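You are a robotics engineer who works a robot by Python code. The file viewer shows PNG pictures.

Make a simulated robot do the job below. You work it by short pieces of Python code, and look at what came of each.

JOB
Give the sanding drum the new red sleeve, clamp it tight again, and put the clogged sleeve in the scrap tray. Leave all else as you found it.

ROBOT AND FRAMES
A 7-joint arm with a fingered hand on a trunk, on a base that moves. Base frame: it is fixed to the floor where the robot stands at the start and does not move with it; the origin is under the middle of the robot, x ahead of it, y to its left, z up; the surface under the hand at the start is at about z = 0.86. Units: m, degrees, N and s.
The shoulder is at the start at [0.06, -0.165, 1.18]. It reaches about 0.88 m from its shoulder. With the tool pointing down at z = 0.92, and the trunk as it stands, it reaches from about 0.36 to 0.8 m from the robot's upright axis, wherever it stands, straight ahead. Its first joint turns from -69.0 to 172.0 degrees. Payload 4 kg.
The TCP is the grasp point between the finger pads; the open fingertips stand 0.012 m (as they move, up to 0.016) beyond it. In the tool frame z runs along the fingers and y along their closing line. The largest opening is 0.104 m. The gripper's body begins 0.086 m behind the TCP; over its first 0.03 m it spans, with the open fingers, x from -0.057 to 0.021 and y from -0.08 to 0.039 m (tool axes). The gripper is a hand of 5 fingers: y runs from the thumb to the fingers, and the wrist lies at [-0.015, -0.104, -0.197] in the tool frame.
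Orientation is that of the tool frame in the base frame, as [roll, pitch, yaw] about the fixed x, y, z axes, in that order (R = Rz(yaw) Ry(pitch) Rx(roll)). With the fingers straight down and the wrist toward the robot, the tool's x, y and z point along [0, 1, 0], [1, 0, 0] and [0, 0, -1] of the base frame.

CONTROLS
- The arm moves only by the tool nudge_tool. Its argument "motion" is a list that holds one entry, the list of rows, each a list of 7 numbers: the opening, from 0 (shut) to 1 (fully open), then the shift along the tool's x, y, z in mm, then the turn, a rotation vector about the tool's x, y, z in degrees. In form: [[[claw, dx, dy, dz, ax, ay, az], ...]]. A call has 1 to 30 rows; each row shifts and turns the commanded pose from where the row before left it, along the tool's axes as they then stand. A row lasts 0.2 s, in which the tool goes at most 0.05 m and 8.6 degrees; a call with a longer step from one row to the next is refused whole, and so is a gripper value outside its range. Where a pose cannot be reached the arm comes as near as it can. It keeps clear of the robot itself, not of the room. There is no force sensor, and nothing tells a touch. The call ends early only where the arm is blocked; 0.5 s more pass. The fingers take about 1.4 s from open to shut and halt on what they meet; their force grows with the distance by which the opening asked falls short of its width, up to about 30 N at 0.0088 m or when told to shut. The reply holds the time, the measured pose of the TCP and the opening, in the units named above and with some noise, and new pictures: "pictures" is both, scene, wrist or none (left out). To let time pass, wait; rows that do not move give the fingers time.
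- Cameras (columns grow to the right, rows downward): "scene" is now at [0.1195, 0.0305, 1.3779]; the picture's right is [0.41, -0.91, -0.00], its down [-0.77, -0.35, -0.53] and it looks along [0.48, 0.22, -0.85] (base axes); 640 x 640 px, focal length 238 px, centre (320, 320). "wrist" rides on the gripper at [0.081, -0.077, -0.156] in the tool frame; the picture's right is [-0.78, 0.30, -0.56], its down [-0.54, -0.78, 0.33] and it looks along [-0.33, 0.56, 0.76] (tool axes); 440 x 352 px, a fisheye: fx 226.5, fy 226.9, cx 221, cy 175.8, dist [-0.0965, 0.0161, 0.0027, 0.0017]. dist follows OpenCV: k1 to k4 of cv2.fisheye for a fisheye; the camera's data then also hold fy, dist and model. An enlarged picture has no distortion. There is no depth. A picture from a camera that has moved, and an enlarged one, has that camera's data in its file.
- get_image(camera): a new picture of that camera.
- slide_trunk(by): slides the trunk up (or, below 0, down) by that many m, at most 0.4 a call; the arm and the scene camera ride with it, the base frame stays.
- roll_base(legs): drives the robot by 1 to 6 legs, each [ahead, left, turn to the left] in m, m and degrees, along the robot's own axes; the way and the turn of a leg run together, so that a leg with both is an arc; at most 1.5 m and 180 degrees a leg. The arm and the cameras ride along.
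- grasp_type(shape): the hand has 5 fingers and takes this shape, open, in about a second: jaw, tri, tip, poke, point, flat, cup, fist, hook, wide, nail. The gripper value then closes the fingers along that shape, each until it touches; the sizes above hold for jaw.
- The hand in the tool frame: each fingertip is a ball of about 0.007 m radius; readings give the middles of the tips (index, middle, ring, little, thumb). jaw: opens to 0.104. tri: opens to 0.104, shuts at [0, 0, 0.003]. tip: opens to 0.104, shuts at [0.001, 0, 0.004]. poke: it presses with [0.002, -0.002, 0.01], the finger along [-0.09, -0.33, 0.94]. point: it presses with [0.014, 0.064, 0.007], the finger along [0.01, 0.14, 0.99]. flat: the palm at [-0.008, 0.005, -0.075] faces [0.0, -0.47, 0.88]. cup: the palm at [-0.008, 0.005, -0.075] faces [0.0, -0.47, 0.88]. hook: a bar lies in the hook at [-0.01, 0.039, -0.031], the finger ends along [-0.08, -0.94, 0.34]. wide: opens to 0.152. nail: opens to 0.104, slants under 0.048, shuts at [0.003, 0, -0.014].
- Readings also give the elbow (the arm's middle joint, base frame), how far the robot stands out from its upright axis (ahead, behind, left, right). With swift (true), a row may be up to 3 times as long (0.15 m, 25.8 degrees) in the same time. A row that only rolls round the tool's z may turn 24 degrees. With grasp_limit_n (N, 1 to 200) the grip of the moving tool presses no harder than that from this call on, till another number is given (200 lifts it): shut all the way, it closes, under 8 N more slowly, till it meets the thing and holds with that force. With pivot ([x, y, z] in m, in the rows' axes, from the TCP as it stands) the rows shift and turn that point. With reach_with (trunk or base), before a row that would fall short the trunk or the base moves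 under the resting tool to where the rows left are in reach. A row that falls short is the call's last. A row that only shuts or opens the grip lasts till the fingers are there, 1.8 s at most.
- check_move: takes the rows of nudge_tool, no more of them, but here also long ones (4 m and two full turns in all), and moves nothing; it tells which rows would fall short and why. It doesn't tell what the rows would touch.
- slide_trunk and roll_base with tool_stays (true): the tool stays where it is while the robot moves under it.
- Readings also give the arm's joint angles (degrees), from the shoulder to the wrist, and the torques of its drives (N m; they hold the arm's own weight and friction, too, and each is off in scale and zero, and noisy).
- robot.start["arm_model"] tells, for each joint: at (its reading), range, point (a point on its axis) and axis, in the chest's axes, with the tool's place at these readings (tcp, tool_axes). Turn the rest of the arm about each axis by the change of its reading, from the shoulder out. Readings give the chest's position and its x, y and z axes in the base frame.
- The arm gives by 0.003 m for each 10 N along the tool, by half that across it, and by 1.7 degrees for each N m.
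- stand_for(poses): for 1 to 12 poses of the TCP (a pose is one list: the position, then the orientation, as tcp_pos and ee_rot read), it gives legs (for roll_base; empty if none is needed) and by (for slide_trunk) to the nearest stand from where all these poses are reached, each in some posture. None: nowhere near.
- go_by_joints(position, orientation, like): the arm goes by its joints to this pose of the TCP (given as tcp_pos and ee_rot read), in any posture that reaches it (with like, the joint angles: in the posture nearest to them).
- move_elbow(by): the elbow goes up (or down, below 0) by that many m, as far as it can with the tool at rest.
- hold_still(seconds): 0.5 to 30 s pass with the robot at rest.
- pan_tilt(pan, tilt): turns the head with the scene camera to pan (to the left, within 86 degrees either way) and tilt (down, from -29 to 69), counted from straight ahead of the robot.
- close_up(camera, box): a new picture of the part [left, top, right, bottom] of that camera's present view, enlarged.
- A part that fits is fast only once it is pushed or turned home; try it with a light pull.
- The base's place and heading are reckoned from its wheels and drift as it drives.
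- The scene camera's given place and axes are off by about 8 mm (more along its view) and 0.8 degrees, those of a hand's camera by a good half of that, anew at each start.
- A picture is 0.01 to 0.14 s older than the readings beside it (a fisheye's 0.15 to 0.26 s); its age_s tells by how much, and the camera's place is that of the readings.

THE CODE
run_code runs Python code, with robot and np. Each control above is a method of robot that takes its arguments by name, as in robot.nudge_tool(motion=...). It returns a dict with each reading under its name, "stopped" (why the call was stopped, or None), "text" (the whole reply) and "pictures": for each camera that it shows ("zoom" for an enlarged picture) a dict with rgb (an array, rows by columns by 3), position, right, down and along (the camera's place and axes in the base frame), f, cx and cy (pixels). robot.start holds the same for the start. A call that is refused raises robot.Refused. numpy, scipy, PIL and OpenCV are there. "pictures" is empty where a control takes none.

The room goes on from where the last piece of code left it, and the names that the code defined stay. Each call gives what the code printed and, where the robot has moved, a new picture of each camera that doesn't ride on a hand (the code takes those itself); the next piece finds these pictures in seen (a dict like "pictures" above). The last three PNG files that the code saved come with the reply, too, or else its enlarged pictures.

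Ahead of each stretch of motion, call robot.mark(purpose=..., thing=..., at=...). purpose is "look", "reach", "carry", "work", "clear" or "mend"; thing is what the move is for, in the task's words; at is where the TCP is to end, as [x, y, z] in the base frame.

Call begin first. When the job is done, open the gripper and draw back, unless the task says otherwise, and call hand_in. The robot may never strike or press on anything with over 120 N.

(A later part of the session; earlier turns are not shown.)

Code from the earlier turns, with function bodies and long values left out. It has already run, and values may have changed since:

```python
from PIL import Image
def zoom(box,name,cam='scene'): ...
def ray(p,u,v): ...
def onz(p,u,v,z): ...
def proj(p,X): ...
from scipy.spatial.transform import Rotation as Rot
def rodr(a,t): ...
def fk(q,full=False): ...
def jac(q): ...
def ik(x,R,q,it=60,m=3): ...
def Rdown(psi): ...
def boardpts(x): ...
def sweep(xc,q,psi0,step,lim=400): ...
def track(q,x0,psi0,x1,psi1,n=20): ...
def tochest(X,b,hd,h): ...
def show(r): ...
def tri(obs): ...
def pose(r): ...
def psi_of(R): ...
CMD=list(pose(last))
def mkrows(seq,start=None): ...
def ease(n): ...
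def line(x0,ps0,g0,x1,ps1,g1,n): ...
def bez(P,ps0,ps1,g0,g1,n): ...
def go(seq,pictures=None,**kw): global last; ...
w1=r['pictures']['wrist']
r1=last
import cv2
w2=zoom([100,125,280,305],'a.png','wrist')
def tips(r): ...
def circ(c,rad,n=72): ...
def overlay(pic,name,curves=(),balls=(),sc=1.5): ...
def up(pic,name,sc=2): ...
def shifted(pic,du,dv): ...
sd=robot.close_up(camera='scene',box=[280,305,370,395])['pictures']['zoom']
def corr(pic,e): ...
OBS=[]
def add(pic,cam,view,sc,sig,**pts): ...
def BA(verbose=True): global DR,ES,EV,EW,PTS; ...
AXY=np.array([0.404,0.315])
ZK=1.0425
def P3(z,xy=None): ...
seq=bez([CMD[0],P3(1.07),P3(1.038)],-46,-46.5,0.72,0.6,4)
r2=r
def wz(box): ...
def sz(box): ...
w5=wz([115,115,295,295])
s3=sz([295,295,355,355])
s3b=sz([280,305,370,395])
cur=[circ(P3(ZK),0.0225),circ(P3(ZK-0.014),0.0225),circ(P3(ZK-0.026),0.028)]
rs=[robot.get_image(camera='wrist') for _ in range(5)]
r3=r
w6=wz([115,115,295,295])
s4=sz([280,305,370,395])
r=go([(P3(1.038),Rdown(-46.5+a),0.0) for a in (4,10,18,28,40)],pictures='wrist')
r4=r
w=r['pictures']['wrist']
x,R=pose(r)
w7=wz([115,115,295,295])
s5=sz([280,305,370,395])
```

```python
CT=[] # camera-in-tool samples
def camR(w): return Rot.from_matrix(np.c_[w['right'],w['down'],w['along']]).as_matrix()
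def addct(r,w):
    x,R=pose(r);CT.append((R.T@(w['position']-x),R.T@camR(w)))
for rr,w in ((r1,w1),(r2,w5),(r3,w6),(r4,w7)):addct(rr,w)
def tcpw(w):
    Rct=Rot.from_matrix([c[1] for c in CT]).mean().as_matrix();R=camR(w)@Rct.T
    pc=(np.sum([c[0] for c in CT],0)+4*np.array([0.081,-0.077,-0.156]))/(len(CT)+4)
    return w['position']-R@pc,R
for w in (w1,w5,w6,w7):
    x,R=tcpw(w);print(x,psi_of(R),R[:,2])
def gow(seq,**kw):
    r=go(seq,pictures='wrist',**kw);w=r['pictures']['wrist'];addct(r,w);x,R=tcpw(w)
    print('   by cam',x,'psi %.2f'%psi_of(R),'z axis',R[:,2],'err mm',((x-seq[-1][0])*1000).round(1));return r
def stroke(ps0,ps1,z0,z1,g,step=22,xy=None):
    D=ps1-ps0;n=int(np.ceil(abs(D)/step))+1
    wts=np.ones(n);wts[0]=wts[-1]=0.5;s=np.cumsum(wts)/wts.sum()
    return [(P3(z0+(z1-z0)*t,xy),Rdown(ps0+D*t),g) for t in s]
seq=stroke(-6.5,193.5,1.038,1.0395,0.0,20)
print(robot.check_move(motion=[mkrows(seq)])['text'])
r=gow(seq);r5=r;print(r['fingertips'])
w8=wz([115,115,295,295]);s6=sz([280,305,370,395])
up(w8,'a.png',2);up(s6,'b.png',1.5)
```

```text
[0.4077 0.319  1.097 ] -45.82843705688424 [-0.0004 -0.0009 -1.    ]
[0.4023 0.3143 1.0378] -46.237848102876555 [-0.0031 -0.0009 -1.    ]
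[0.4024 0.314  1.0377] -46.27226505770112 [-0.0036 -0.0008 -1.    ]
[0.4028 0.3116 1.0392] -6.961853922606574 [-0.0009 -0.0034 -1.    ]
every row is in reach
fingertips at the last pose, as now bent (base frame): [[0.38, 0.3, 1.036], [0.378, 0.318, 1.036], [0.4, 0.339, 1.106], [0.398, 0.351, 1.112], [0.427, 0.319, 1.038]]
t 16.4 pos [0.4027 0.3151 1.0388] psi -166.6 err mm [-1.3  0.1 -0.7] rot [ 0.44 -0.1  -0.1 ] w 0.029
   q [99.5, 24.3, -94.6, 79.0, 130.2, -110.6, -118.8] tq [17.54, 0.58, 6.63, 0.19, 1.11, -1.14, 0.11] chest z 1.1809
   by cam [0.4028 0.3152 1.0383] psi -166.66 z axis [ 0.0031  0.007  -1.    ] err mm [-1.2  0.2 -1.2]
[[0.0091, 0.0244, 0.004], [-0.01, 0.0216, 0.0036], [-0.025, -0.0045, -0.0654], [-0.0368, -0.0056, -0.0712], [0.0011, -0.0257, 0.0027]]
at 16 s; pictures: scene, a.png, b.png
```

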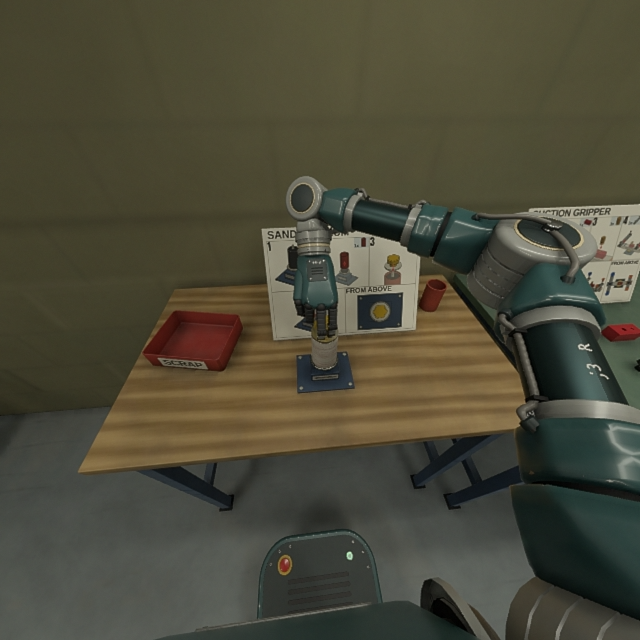

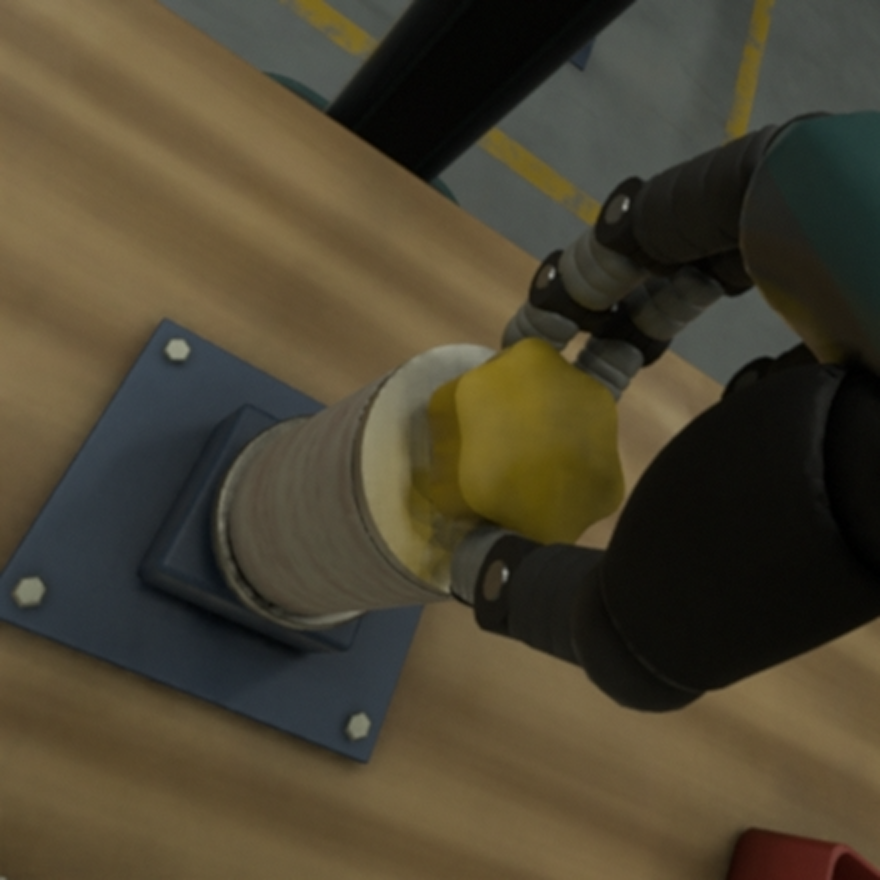

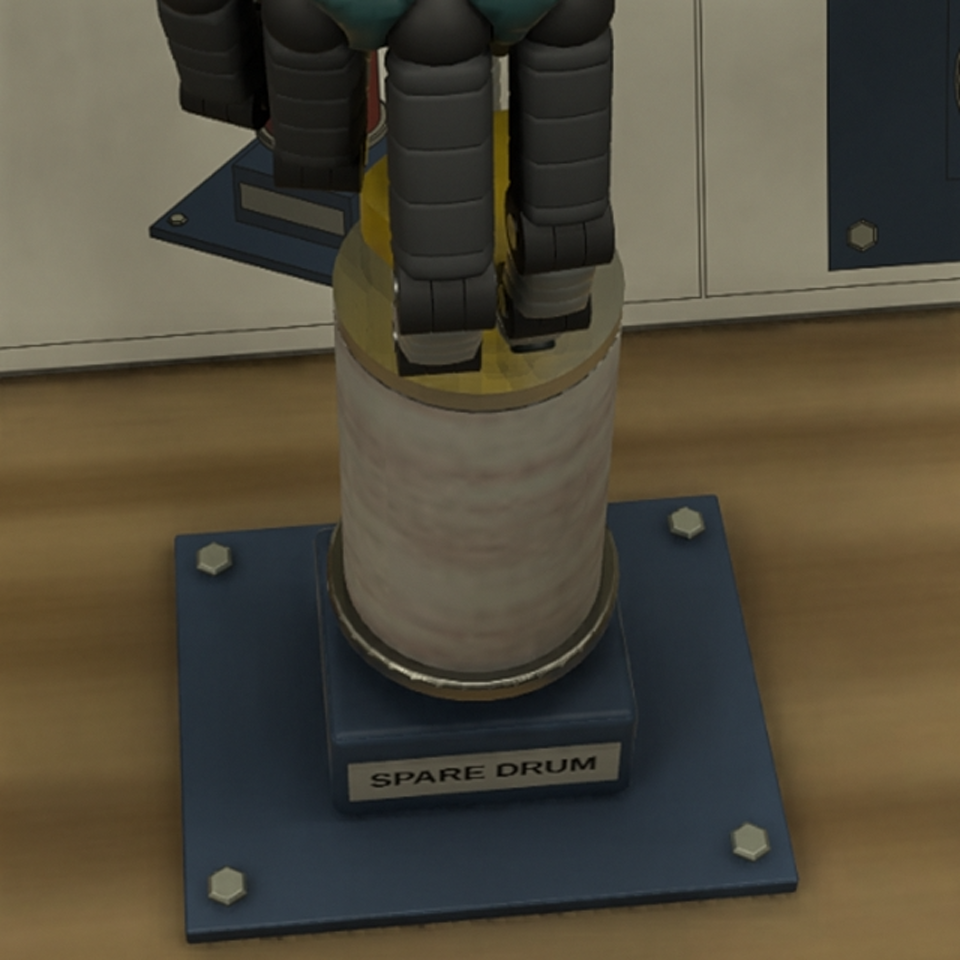

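```python
def blob(pic,cam,X,rad=0.0062):
    c=corr(pic,ES if cam=='s' else EW);uv=proj(c,X)[0];dep=(X-c['position'])@c['along'];rp=rad*c['f']/dep
    g=pic['rgb'][...,0].astype(float);H,W=g.shape
    if not(rp<uv[0]<W-rp and rp<uv[1]<H-rp):return None
    yy,xx=np.mgrid[:H,:W]+0.5
    for _ in range(4):
        m=np.hypot(xx-uv[0],yy-uv[1])<rp
        hi=np.percentile(g[m],92);lo=np.percentile(g[m],20)
        if hi-lo<25:return None
        t=lo+0.7*(hi-lo);wt=m*np.clip((g-t)/(0.15*(hi-lo))+0.5,0,1)
        uv=np.array([(wt*xx).sum(),(wt*yy).sum()])/wt.sum()
    return uv
def addbolts(pic,cam,view,names):
    for n in names:
        uv=blob(pic,cam,PTS[n])
        if uv is None: print(view,n,'none');continue
        OBS.append((pic,cam,view,n,uv[0],uv[1],0.0003))
addbolts(w5,'w','w5',['bBR','bBL','bFL']);addbolts(w7,'w','w7',['bBL','bFL','bFR']);addbolts(w8,'w','w8',['bFR','bBR','bBL','bFL'][:2])
for o in OBS[-8:]:print(o[2:6])
print({n:proj(corr(w8,EW),PTS[n])*2 for n in ['bFR','bBR','bBL','bFL']})
```

```text
w7 bFL none
('s1', 't1l', 436.6666666666667, 41.333333333333336)
('w5', 'bBR', np.float64(167.45908563856221), np.float64(176.00637733973832))
('w5', 'bBL', np.float64(18.17671601615074), np.float64(262.4951547779273))
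('w5', 'bFL', np.float64(92.48805970149255), np.float64(382.4305081734186))
('w7', 'bBL', np.float64(52.52656707951215), np.float64(197.3384229932873))
('w7', 'bFR', np.float64(209.11501373990203), np.float64(330.38602709905973))
('w8', 'bFR', np.float64(88.95159380242771), np.float64(174.62365538340077))
('w8', 'bBR', np.float64(14.921721975621786), np.float64(295.3438314662158))
{'bFR': array([[182.6705, 347.2565]]), 'bBR': array([[ 32.5225, 582.7373]]), 'bBL': array([[354.3298, 724.6512]]), 'bFL': array([[443.9731, 495.7374]])}
at 16 s; pictures: none, as the robot has not moved
```

```python
print({n:proj(corr(w7,EW),PTS[n])*2 for n in ['bFR','bBR','bBL','bFL']})
add(w7,'w','w7',2,0.0004,bFL=(64,682));add(w8,'w','w8',2,0.0004,bBL=(358,726))
add(w7,'w','w7',2,0.0008,a1=(641,112),a3=(719,301));add(w5,'w','w5',2,0.0008,a4=(363,125),a3=(529,62))
for pic,v in ((s3b,'s3'),(s5,'s5'),(s6,'s6')):addbolts(pic,'s',v,['bFR','bBR','bBL','bFL'])
BA()
print({k:v for k,v in EV.items()})
```

```text
{'bFR': array([[401.5531, 665.3787]]), 'bBR': array([[417.3465, 431.4258]]), 'bBL': array([[111.4316, 380.3867]]), 'bFL': array([[ 50.8318, 659.7517]])}
scene [ 0.0022 -0.0025  0.0162 -0.0141  0.0035  0.003 ] 
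wrist [ 0.     -0.0003  0.0024  0.0037 -0.0034  0.0034] 
drum [0.4041 0.3148 0.8726 0.2429 0.0438 0.0587 1.0438] 
sd [0.0017 0.0019 0.0047 0.0037 0.0035 0.0034 0.0009 0.0009 0.0019 0.0031 0.0032 0.0037 0.0003 0.0003 0.0029 0.0045 0.0005 0.0006 0.0012] cost 160.5978889857841 175
w1 bBL [0.2 2.6]
w1 bFL [3.1 0.7]
w1 a3 [-1.8 -1. ]
w1 cBL [-0.4  2.1]
w1 a1 [-2.1 -1.8]
w1 a2 [ 1.4 -2.7]
w1 t1i [-0.8  2.1]
w1 t1t [-1.   1.8]
s1 t1m [ 1.7 -0.3]
w7 bBL [ 4.6 -1.3]
w7 bFR [-2.5  3.4]
w7 bFL [-0.9 -4.2]
w7 a1 [0.6 3.7]
w7 a3 [3.  8.1]
[0.4779 0.4658 0.8728] [0.5762 0.0714 0.8729]
{'s1': array([ 0.    ,  0.    , -0.    , -0.0002,  0.0002,  0.0001]), 's3': array([-0.    , -0.    ,  0.    ,  0.0001, -0.0001, -0.0001]), 's5': array([-0.    , -0.    ,  0.    ,  0.0001, -0.0001, -0.    ]), 's6': array([-0.    , -0.    ,  0.    , -0.0001, -0.0001,  0.    ]), 'w1': array([-0.0001,  0.0001, -0.0002,  0.0006, -0.002 , -0.0051]), 'w5': array([-0.0001, -0.0003, -0.    ,  0.0015, -0.0005, -0.0001]), 'w7': array([ 0.0002,  0.0002,  0.0001, -0.0041,  0.0019,  0.0335]), 'w8': array([ 0.0001, -0.    ,  0.0001,  0.0001,  0.0004,  0.0001])}
at 16 s; pictures: none, as the robot has not moved
```

```python
OBS[:]=[o for o in OBS if o[2]!='w7']
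w8b=wz([115,115,295,295]);print(w8b['position'],w8['position'],np.abs(w8b['rgb'].astype(int)-w8['rgb']).mean())
print(blob(w8b,'w',PTS['bFR']),blob(w8,'w',PTS['bFR']))
BA();print(EV)
```

```text
[0.4958 0.2529 1.1937] [0.4958 0.2529 1.1937] 0.8918044077134987
[ 88.9365 174.6083] [ 88.952  174.6187]
scene [ 0.0006 -0.0012  0.0107 -0.0124  0.0072  0.0063] 
wrist [-0.0005 -0.0012  0.0002  0.0042 -0.003   0.0008] 
drum [0.4042 0.3145 0.8698 0.2382 0.0445 0.0594 1.0427] 
sd [0.0017 0.0019 0.0045 0.0036 0.0034 0.0034 0.0009 0.0009 0.0018 0.0031 0.0031 0.0036 0.0004 0.0003 0.0028 0.0044 0.0005 0.0006 0.0012] cost 36.08718777529806 159
w1 bBL [0.  1.7]
w1 bFL [2.3 0.8]
w1 a2 [ 1.5 -2.8]
w1 t1i [-0.8  2.7]
w1 t1t [-0.8  1.6]
w8 bBR [ 0. -2.]
w8 bBL [-2.   1.1]
[0.4802 0.4673 0.869 ] [0.5786 0.0666 0.869 ]
{'s1': array([ 0.    ,  0.    , -0.    , -0.0002,  0.0003,  0.0002]), 's3': array([-0.    , -0.    ,  0.    ,  0.0001, -0.0001, -0.0001]), 's5': array([ 0.    , -0.    ,  0.    ,  0.    , -0.0001, -0.    ]), 's6': array([-0.    , -0.    ,  0.    , -0.    , -0.0001,  0.    ]), 'w1': array([ 0.    ,  0.0002, -0.0002, -0.0001, -0.0007, -0.0025]), 'w5': array([-0.    , -0.0003,  0.0001,  0.0007,  0.0002,  0.001 ]), 'w8': array([-0.    ,  0.    ,  0.0001, -0.0004,  0.0003,  0.0008])}
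at 16 s; pictures: 053_zoom.png
```

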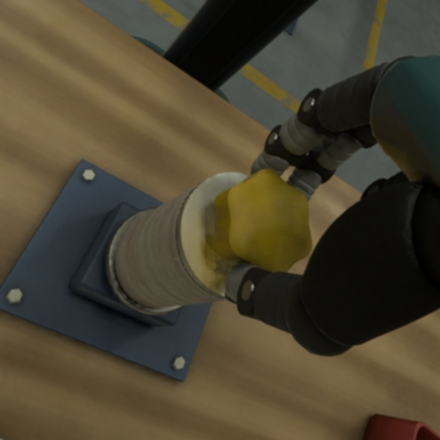

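```python
AXY=np.array([0.4042,0.3145]);CMD[0]=CMD[0]+np.array([-0.0013,-0.0004,-0.0003])
GO,GC=0.58,0.26
def regrip_stroke(psA,psB,z0,z1,gc=GC,**kw):
    # open, roll back from the present heading psB to psA, shut, turn to psB
    x,R=CMD
    seq=[(x,R,GO)]+stroke(psB,psA,x[2],z0,GO,23.5)
    seq+=[(P3(z0),Rdown(psA),GO),(P3(z0),Rdown(psA),gc)]+stroke(psA,psB,z0,z1,gc,22)+[(P3(z1),Rdown(psB),gc)]
    return gow(seq,**kw)
def look():
    w=wz([115,115,295,295]);s=sz([295,300,355,360]);up(w,'a.png',2);up(s,'b.png',1.5);return w,s
robot.mark(purpose='work',thing='clamp knob: unscrew',at=list(P3(1.042)))
r=regrip_stroke(-46.5,193.5,1.039,1.042);print(r['fingertips'])
w9,s7=look()
```

```text
t 24.4 pos [0.4036 0.3147 1.0432] psi -166.5 err mm [-0.6  0.2  1.2] rot [0.17 0.14 0.  ] w 0.0326
   q [99.5, 24.1, -94.4, 78.4, 130.3, -111.3, -119.0] tq [18.97, 0.58, 7.09, -1.36, 0.77, -1.05, 0.07] chest z 1.1823
   by cam [0.4039 0.3139 1.0443] psi -166.44 z axis [-0.0029  0.0037 -1.    ] err mm [-0.3 -0.6  2.3]
[[0.0091, 0.0244, 0.004], [-0.0092, 0.0234, 0.0041], [-0.025, -0.0045, -0.0654], [-0.0368, -0.0056, -0.0712], [0.001, -0.026, 0.003]]
at 24 s; pictures: scene, a.png, b.png
```

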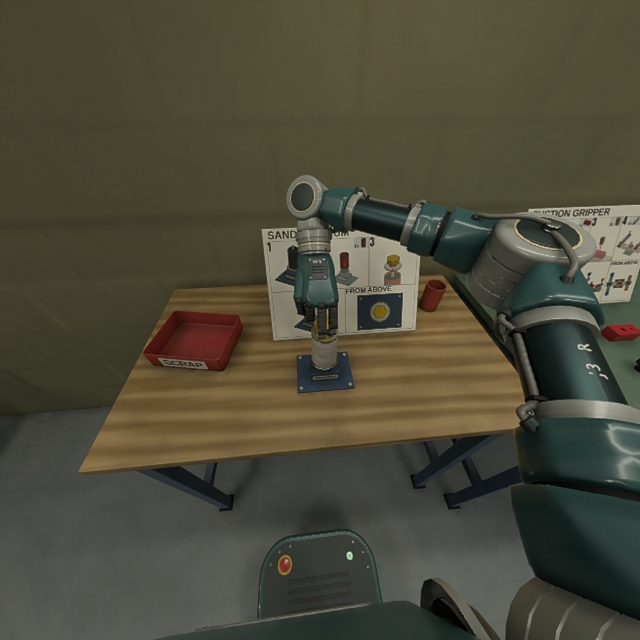

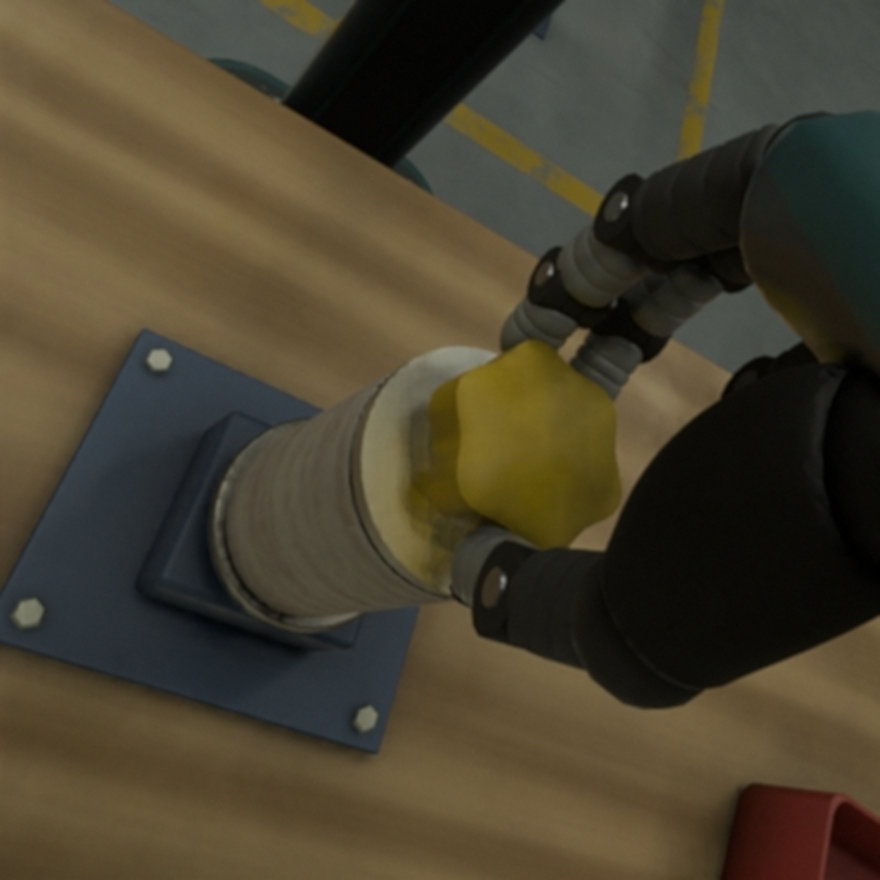

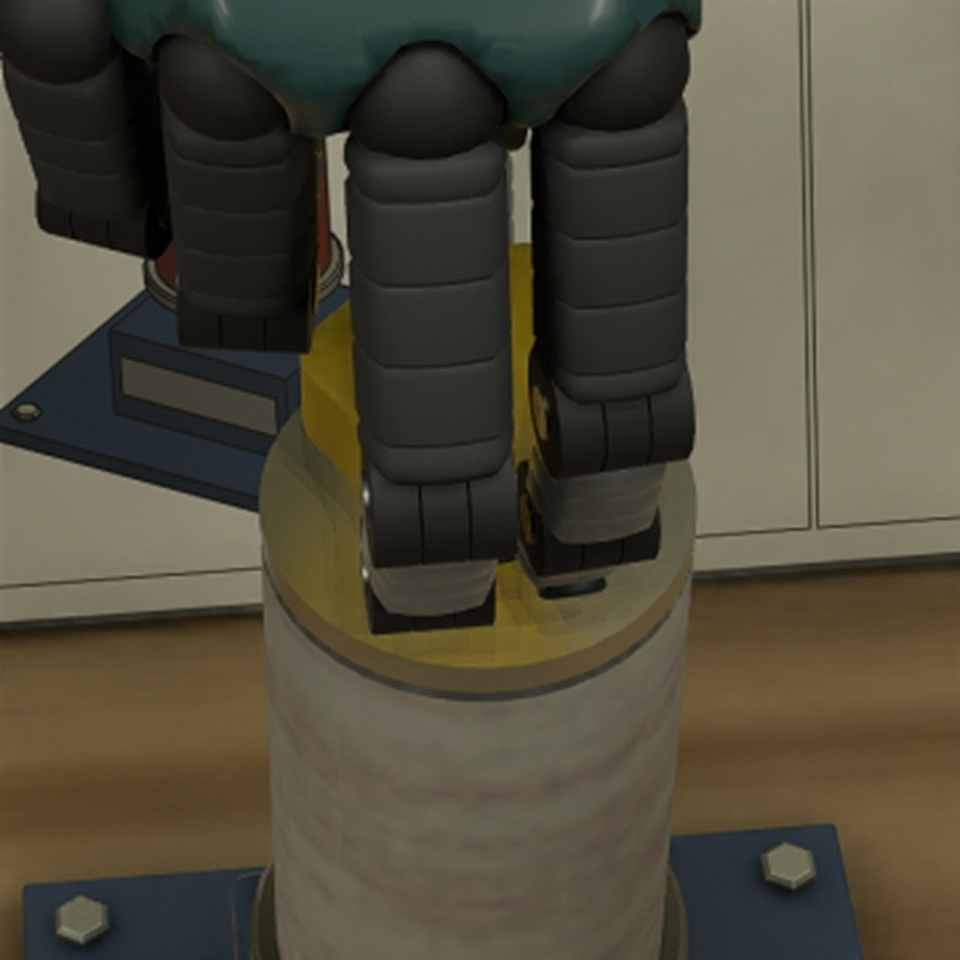

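```python
for i in range(4):
    r=robot.hold_still(seconds=0.5);w=robot.get_image(camera='wrist')['pictures']['wrist'];s=robot.get_image(camera='scene')['pictures']['scene']
    addct(r,w);x,R=tcpw(w)
    print(r['time'],r['tcp_pos'],r['ee_rot'],'cam',x,round(psi_of(R),2),R[:,2],r['chest position'],s['position'],r['joint angles'],r['joint torques'])
last=r
w9,s7=look()
```

```text
24.9 [0.4038, 0.3145, 1.043] [179.9, 0.0, -76.7] cam [0.4042 0.3138 1.044 ] -166.59 [-0.0016 -0.0001 -1.    ] [-0.0679, 0.2508, 1.1822] [0.0687 0.2757 1.3975] [99.5, 24.0, -94.5, 78.3, 130.3, -111.4, -118.8] [19.51, 0.56, 7.46, -1.73, 0.57, -0.99, 0.16]
25.4 [0.4038, 0.3145, 1.043] [179.9, 0.0, -76.7] cam [0.4042 0.3138 1.044 ] -166.62 [-0.0016 -0.0004 -1.    ] [-0.068, 0.2508, 1.1822] [0.0685 0.2757 1.3976] [99.5, 24.0, -94.5, 78.3, 130.3, -111.4, -118.8] [19.29, 0.89, 7.54, -1.52, 0.5, -0.97, 0.11]
26.0 [0.4039, 0.3143, 1.0432] [179.9, 0.0, -76.7] cam [0.4056 0.3136 1.0413] -166.63 [ 0.     -0.0041 -1.    ] [-0.068, 0.2508, 1.1822] [0.0685 0.2756 1.3976] [99.5, 24.0, -94.5, 78.2, 130.3, -111.4, -118.8] [19.26, 0.65, 7.43, -1.44, 0.48, -0.87, 0.13]
26.5 [0.4038, 0.3147, 1.0433] [179.9, 0.0, -76.8] cam [0.4055 0.3141 1.0415] -166.67 [ 0.0003 -0.0034 -1.    ] [-0.0681, 0.2509, 1.1822] [0.0684 0.2758 1.3976] [99.5, 24.0, -94.5, 78.3, 130.3, -111.4, -118.8] [19.21, 1.5, 7.19, -1.35, 0.39, -0.93, 0.12]
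at 26 s; pictures: scene, a.png, b.png
```

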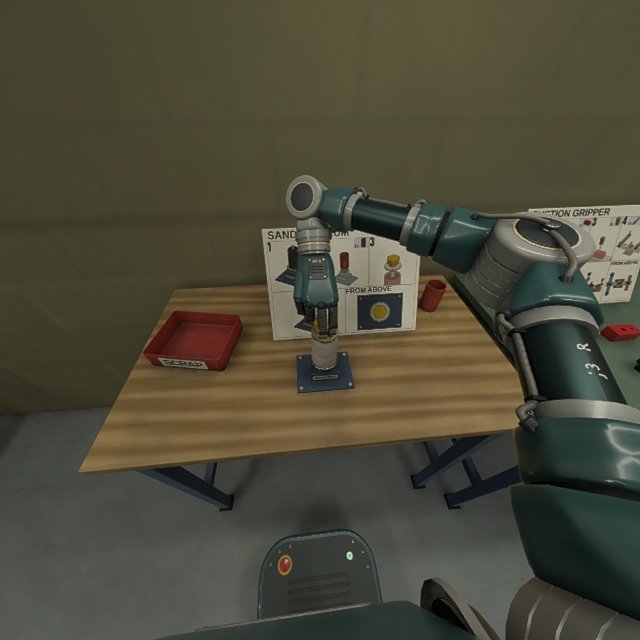

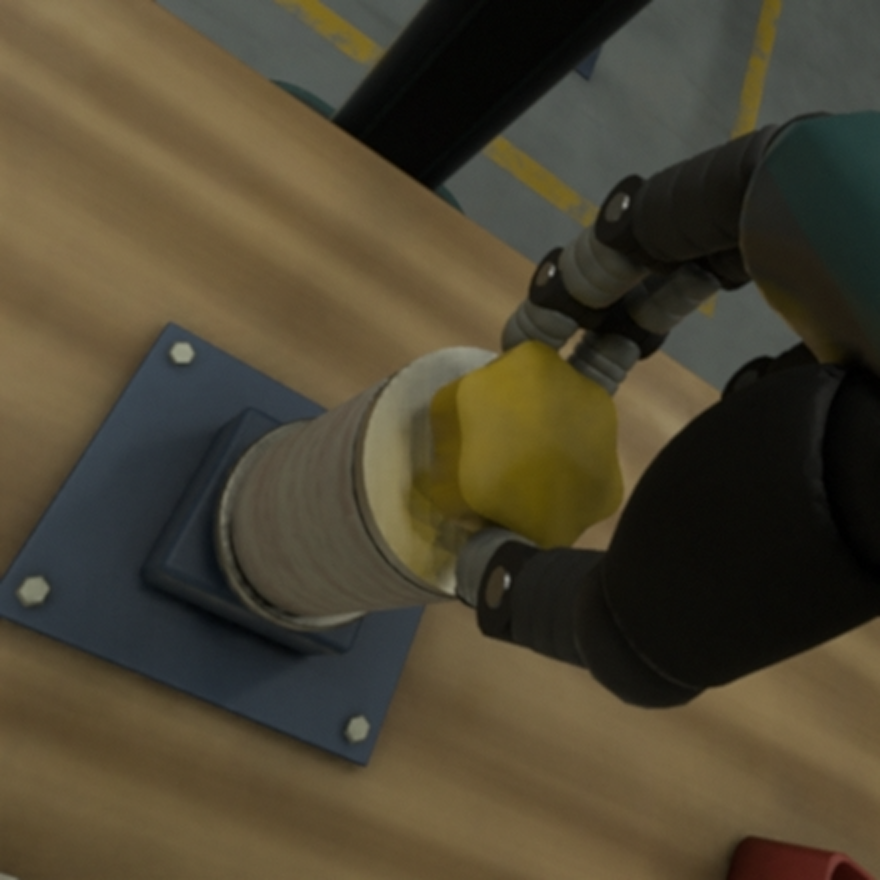

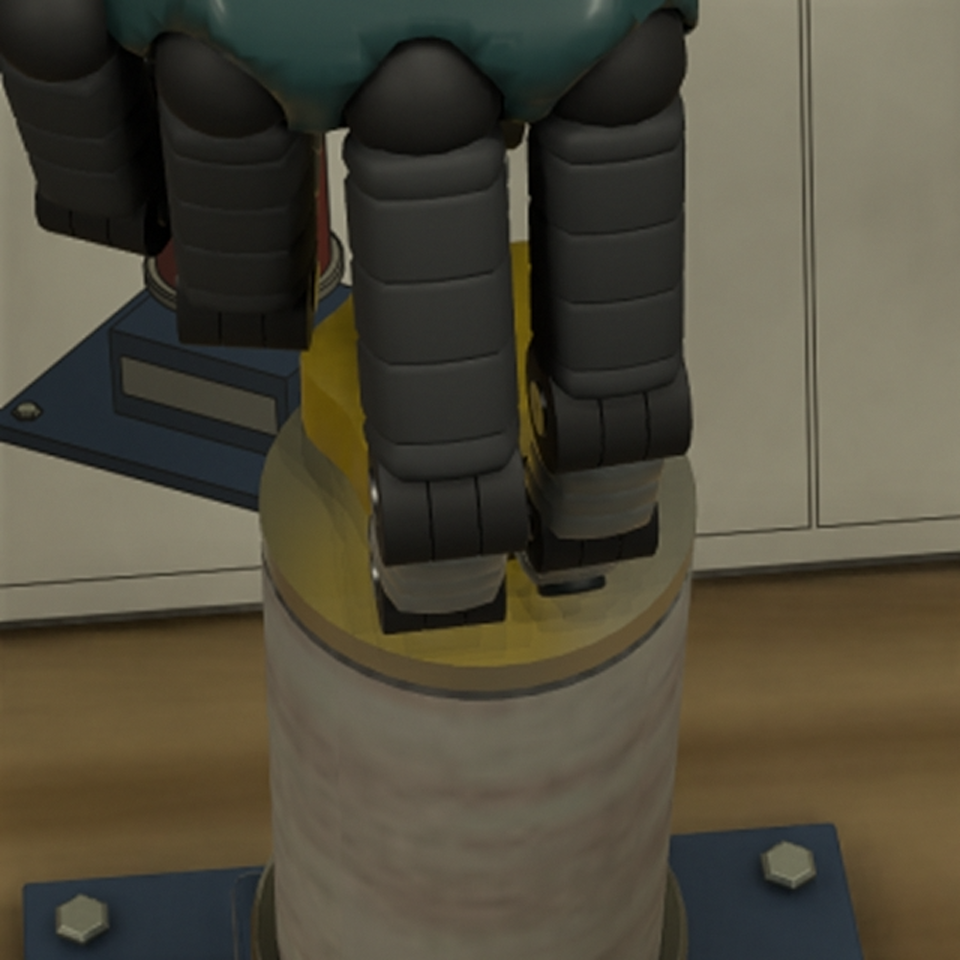

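```python
def regrip_stroke(psA,psB,z0,z1,gc=GC,**kw):
    x,R=CMD
    seq=[(x,R,GO)]+stroke(psB,psA,x[2],z0,GO,23.5)
    seq+=[(P3(z0),Rdown(psA),gc)]+stroke(psA,psB,z0,z1,gc,22)+[(P3(z1),Rdown(psB),gc)]*2
    return go(seq,**kw)
r=regrip_stroke(-46.5,193.5,1.0400,1.043);print(r['fingertips'])
w9,s7=look()
```

```text
t 34.6 pos [0.4035 0.3145 1.0435] psi -166.4 err mm [-0.7  0.   0.5] rot [0.34 0.29 0.1 ] w 0.0322
   q [100.4, 23.9, -95.5, 78.2, 131.3, -111.0, -119.6] tq [20.14, -0.42, 7.78, -1.27, 0.81, -0.32, 0.05] chest z 1.1771
[[0.0092, 0.0244, 0.0043], [-0.0081, 0.0231, 0.0035], [-0.0255, -0.005, -0.0651], [-0.0373, -0.0056, -0.0705], [0.0008, -0.0269, 0.0027]]
at 35 s; pictures: scene, a.png, b.png
```

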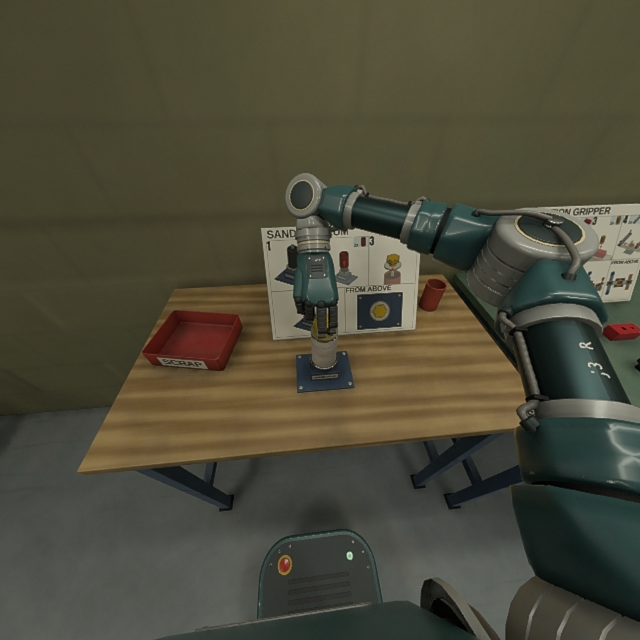

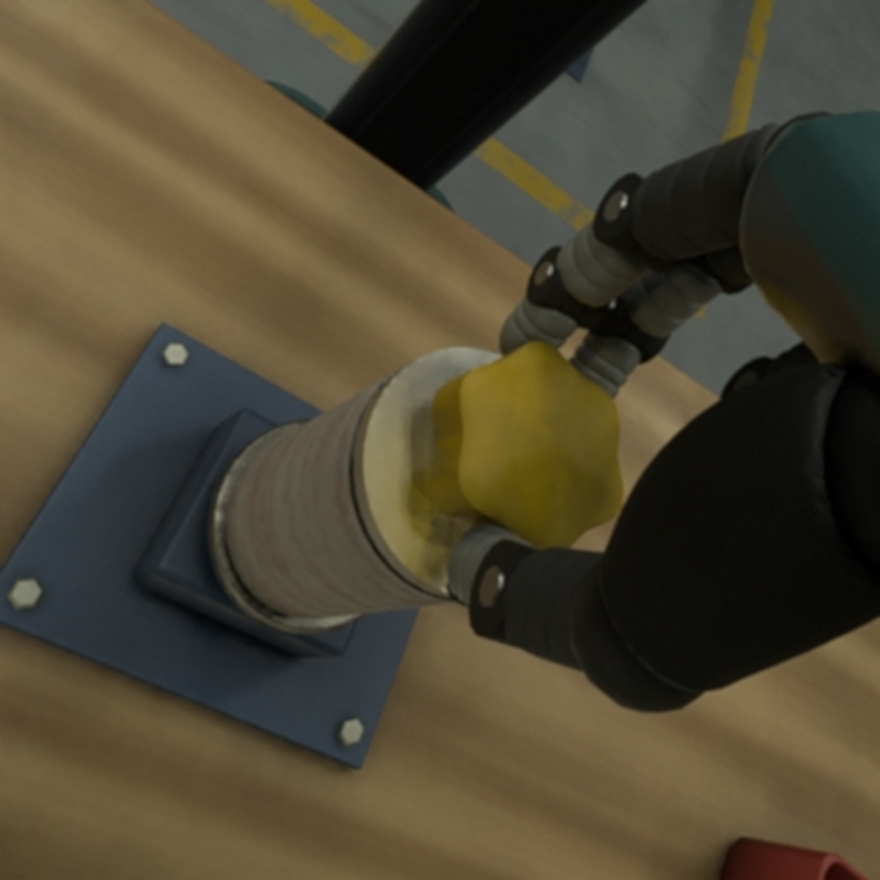

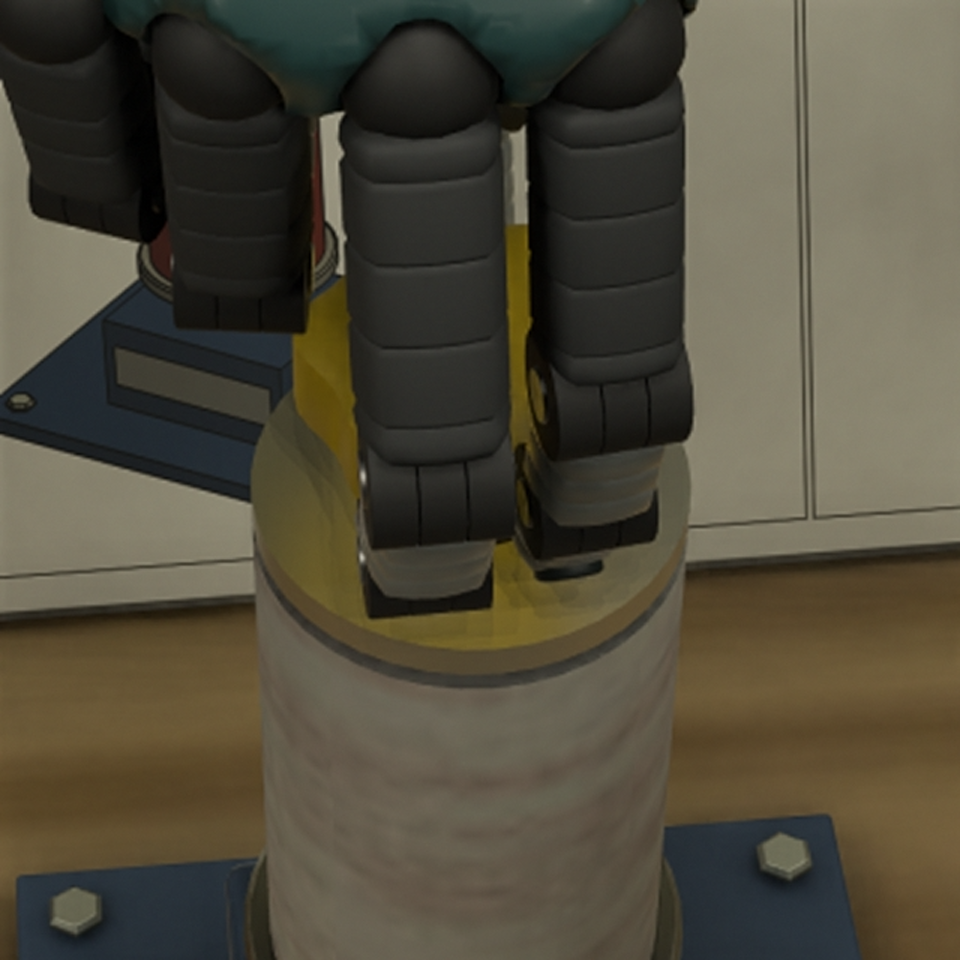

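```python
def gapview(name='b.png'):
    s=sz([309,326,341,358]);Image.fromarray(s['rgb']).save(name);return s
def gapprof(s):
    c=corr(s,ES);d=c['position'][:2]-AXY;a0=np.arctan2(d[1],d[0])
    zs=np.arange(1.004,1.034,0.0005);out=[]
    from scipy.ndimage import map_coordinates
    for z in zs:
        a=a0+np.radians(np.linspace(-25,25,15));uv=proj(c,np.c_[AXY[0]+0.028*np.cos(a),AXY[1]+0.028*np.sin(a),0*a+z])
        out.append([map_coordinates(s['rgb'][...,k].astype(float),[uv[:,1]-.5,uv[:,0]-.5],order=1).mean() for k in range(3)])
    out=np.array(out);g=np.abs(np.diff(out,axis=0)).sum(1)
    print('edges z',[(round(zs[i]+0.00025,4),int(g[i])) for i in range(1,len(g)-1) if g[i]>=g[i-1] and g[i]>g[i+1] and g[i]>12])
gapprof(s4);gapprof(s6);gapprof(s7)
r=regrip_stroke(-46.5,193.5,1.041,1.044)
gapprof(gapview())
```

```text
edges z [(np.float64(1.0112), 22), (np.float64(1.0162), 56)]
edges z [(np.float64(1.0112), 74), (np.float64(1.0122), 30), (np.float64(1.0172), 32), (np.float64(1.0277), 13), (np.float64(1.0302), 12), (np.float64(1.0317), 18)]
edges z [(np.float64(1.0112), 61), (np.float64(1.0142), 34), (np.float64(1.0192), 35), (np.float64(1.0267), 18)]
t 42.8 pos [0.4025 0.3141 1.0452] psi -166.8 err mm [-1.7 -0.4  1.2] rot [ 0.22  0.36 -0.3 ] w 0.0324
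   q [100.0, 24.0, -94.8, 78.2, 131.0, -111.2, -118.9] tq [18.49, -0.74, 6.95, -0.68, 0.76, -0.31, 0.01] chest z 1.1802
edges z [(np.float64(1.0112), 45), (np.float64(1.0152), 66), (np.float64(1.0202), 41), (np.float64(1.0272), 14), (np.float64(1.0282), 24), (np.float64(1.0302), 13)]
at 43 s; pictures: scene, b.png
```

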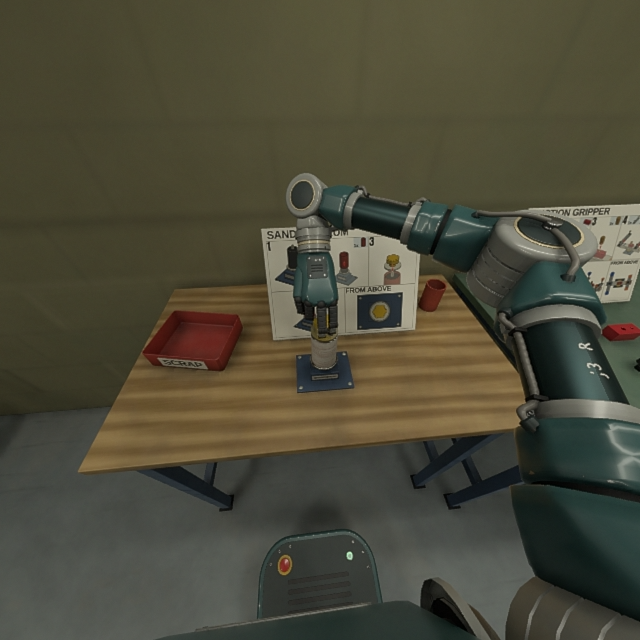

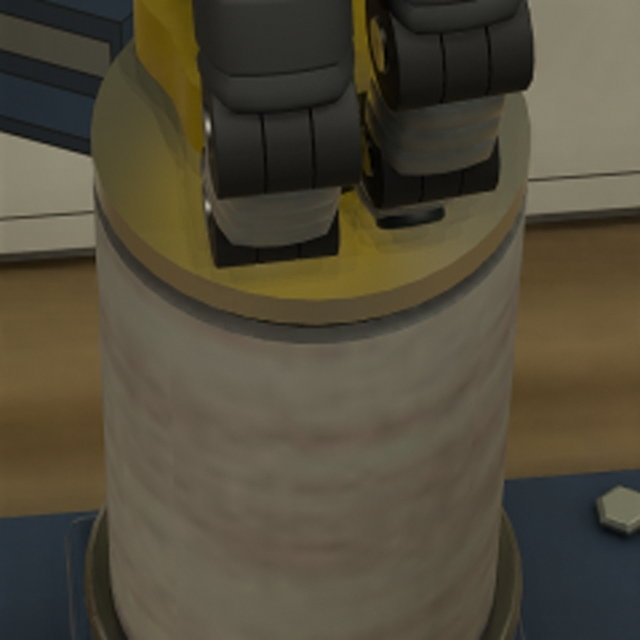

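```python
from scipy.ndimage import map_coordinates,gaussian_filter1d
def edges(s,z0=1.004,z1=1.04,rad=0.028):
    c=corr(s,ES);d=c['position'][:2]-AXY;a0=np.arctan2(d[1],d[0])
    zs=np.arange(z0,z1,0.0001);out=[]
    im=s['rgb'].astype(float)
    for z in zs:
        a=a0+np.radians(np.linspace(-25,25,25));uv=proj(c,np.c_[AXY[0]+rad*np.cos(a),AXY[1]+rad*np.sin(a),0*a+z])
        out.append([map_coordinates(im[...,k],[uv[:,1]-.5,uv[:,0]-.5],order=1).mean() for k in range(3)])
    out=np.array(out);g=np.abs(gaussian_filter1d(out,1.5,axis=0,order=1)).sum(1)*5
    return [(round(float(zs[i]),4),int(g[i])) for i in range(1,len(g)-1) if g[i]>=g[i-1] and g[i]>g[i+1] and g[i]>15]
N=4
for _ in range(3):
    r=regrip_stroke(-46.5,193.5,1.038+0.001*N,1.0413+0.001*N);N+=1
    e=edges(gapview());print(N,e)
    exp=1.0112+0.001*N
    if r['stopped'] or not any(abs(z-exp)<0.00045 for z,g in e) or not any(abs(z-exp-0.005)<0.00045 for z,g in e):break
```

```text
t 51.1 pos [0.4028 0.3145 1.0463] psi -166.6 err mm [-1.4  0.   1. ] rot [ 0.25  0.26 -0.1 ] w 0.0316
   q [99.7, 23.9, -94.6, 78.1, 130.7, -111.5, -119.0] tq [18.96, 0.1, 8.21, -1.91, 0.55, -0.27, -0.05] chest z 1.1834
5 [(1.0114, 48), (1.015, 97), (1.0161, 136), (1.0211, 42), (1.0286, 16), (1.0296, 25)]
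t 59.2 pos [0.4044 0.3134 1.0473] psi -166.5 err mm [ 0.2 -1.1  1. ] rot [0.15 0.24 0.  ] w 0.0324
   q [100.3, 23.8, -95.2, 78.1, 131.1, -111.3, -119.2] tq [19.64, -0.23, 7.39, -1.09, 0.7, -0.42, 0.07] chest z 1.1835
6 [(1.0113, 38), (1.015, 109), (1.0171, 132), (1.0221, 44), (1.0301, 20), (1.0388, 17)]
t 67.8 pos [0.403  0.3142 1.0476] psi -166.5 err mm [-1.2 -0.3  0.3] rot [0.37 0.19 0.  ] w 0.032
   q [100.6, 23.9, -95.3, 78.1, 131.4, -111.3, -119.3] tq [19.46, -0.46, 7.48, -1.66, 0.67, -0.4, 0.04] chest z 1.182
7 [(1.0113, 35), (1.0149, 107), (1.018, 128), (1.023, 47), (1.0298, 15), (1.0309, 28)]
at 68 s; pictures: scene, b.png
```

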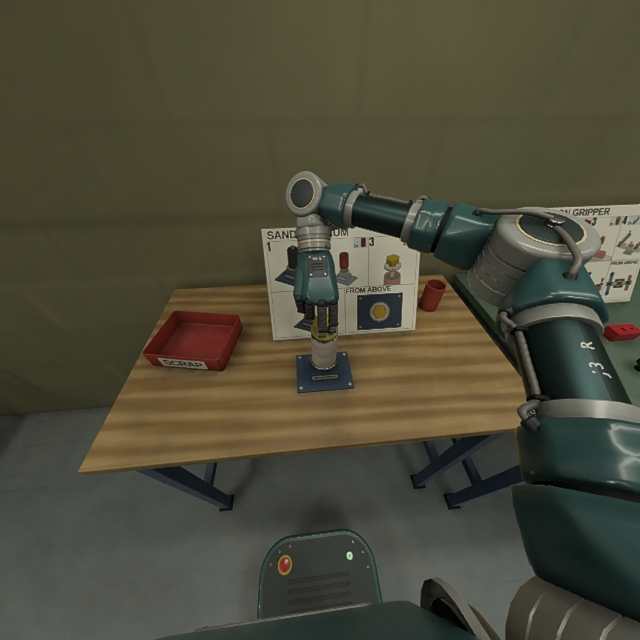

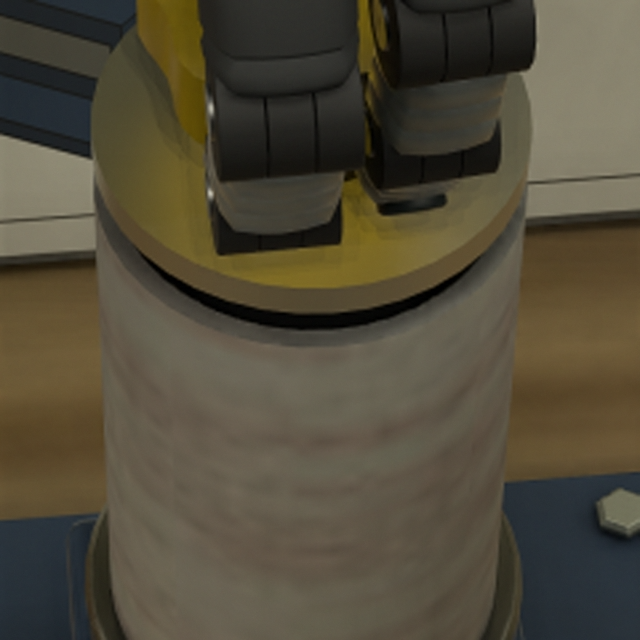

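```python
for _ in range(4):
    r=regrip_stroke(-46.5,193.5,1.038+0.001*N,1.0413+0.001*N);N+=1
    e=edges(gapview());print(N,e)
    exp=1.0110+0.001*N
    if r['stopped'] or not any(abs(z-exp)<0.00045 for z,g in e) or not any(abs(z-exp-0.005)<0.00045 for z,g in e):break
```

```text
t 76.4 pos [0.4046 0.3149 1.0509] psi -166.6 err mm [0.4 0.4 2.6] rot [ 0.27  0.17 -0.1 ] w 0.0326
   q [101.7, 23.7, -96.3, 77.7, 132.3, -111.2, -119.7] tq [17.97, 0.45, 6.98, -0.89, 0.79, -0.36, 0.07] chest z 1.1784
8 [(1.0114, 17), (1.015, 132), (1.0217, 77), (1.0267, 30), (1.0341, 23)]
at 76 s; pictures: scene, b.png
```

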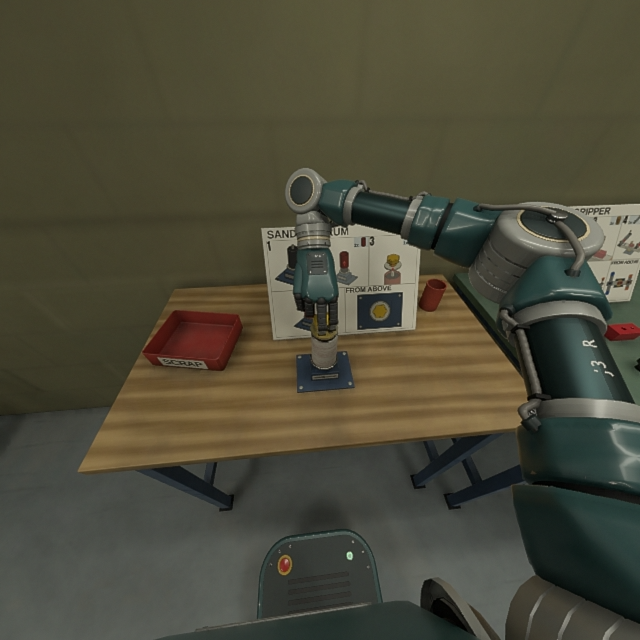

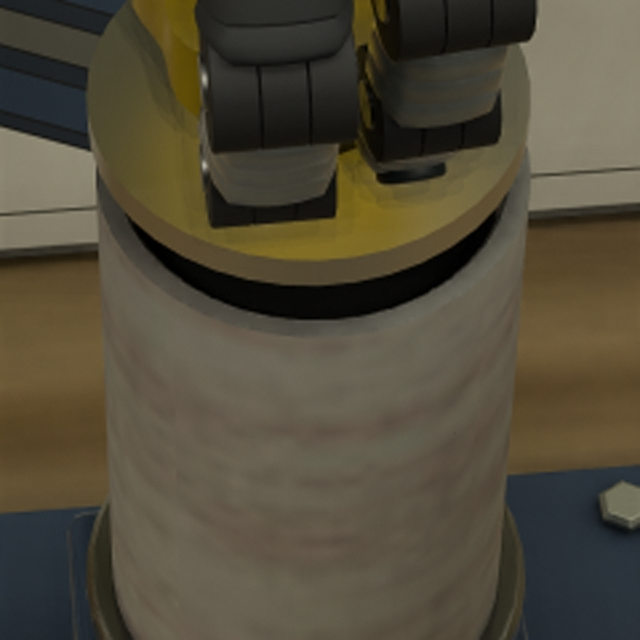

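```python
c=corr(sd,ES)
X1,e=tri([(c,118,356),(corr(w2,EW),112/2,468/2)]);print('plate BL',X1,e)
X2,e=tri([(c,124,619),(corr(w2,EW),252/2,707/2)]);print('plate FL',X2,e)
X3,e=tri([(c,478,329),(corr(w2,EW),403/2,308/2)]);print('plate BR',X3,e)
for z in (0.866,0.863,0.860,0.857):print(z,proj(c,np.r_[onz(c,124,619,0.866)[:2],z]),proj(c,np.r_[onz(c,531,589,0.866)[:2],z]))
im=cv2.resize(sd['rgb'][570:640,100:170],None,fx=10,fy=10,interpolation=cv2.INTER_CUBIC);Image.fromarray(im).save('a.png')
KP=np.array([0.438,0.143])
seq=[(P3(1.056),Rdown(193.5),GC),(P3(1.07),Rdown(193.5),GC)]+bez([P3(1.07),P3(1.13),P3(1.13,KP),P3(0.92,KP)],193.5,103.5,GC,GC,14)
rows=mkrows(seq);print(np.array(rows).round(1));print(np.array([s[0] for s in seq]))
print(robot.check_move(motion=[rows])['text'])
```

```text
plate BL [0.4419 0.3935 0.8655] [0.0006, 0.0006]
plate FL [0.3371 0.3691 0.8649] [0.0001, 0.0001]
plate BR [0.4725 0.26   0.8676] [0.0, 0.0]
0.866 [[124. 619.]] [[531. 589.]]
0.863 [[124.6119 623.2911]] [[530.0809 593.3468]]
0.86 [[125.2191 627.5499]] [[529.1687 597.6613]]
0.857 [[125.8217 631.7766]] [[528.2633 601.9436]]
[[  0.3   0.    0.   -7.7   0.    0.    0. ]
 [  0.3   0.    0.  -14.    0.    0.    0. ]
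 [  0.3   3.1   0.1 -13.    0.   -0.    3.9]
 [  0.3  11.9  -0.3 -12.7   0.   -0.    5.1]
 [  0.3  19.5  -2.2  -7.5   0.   -0.    6. ]
 [  0.3  23.2  -5.2  -0.8   0.   -0.    6.8]
 [  0.3  23.7  -8.3   6.2  -0.   -0.    7.4]
 [  0.3  21.4 -10.9  12.8  -0.   -0.    7.8]
 [  0.3  17.3 -11.9  18.4   0.   -0.    8. ]
 [  0.3  12.3 -11.3  22.4  -0.   -0.    8. ]
 [  0.3   7.8  -9.5  24.4  -0.   -0.    7.8]
 [  0.3   4.3  -7.   24.5   0.   -0.    7.4]
 [  0.3   2.1  -4.6  23.3  -0.   -0.    6.8]
 [  0.3   0.8  -2.6  20.9  -0.   -0.    6. ]
 [  0.3   0.2  -1.1  17.6   0.   -0.    5.1]
 [  0.3   0.   -0.2  13.5   0.   -0.    3.9]]
[[0.4042 0.3145 1.056 ]
 [0.4042 0.3145 1.07  ]
 [0.4048 0.3115 1.083 ]
 [0.4071 0.2997 1.0958]
 [0.4109 0.2805 1.1032]
 [0.4155 0.2572 1.104 ]
 [0.4203 0.2326 1.0978]
 [0.425  0.209  1.0851]
 [0.429  0.1884 1.0666]
 [0.4323 0.172  1.0443]
 [0.4347 0.16   1.0199]
 [0.4362 0.1519 0.9954]
 [0.4372 0.147  0.9721]
 [0.4377 0.1443 0.9511]
 [0.438  0.1432 0.9335]
 [0.438  0.143  0.92  ]]
every row is in reach
fingertips at the last pose, as now bent (base frame): [[0.423, 0.164, 0.918], [0.441, 0.168, 0.918], [0.463, 0.144, 0.988], [0.475, 0.146, 0.992], [0.444, 0.117, 0.919]]
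at 76 s; pictures: scene, a.png
```

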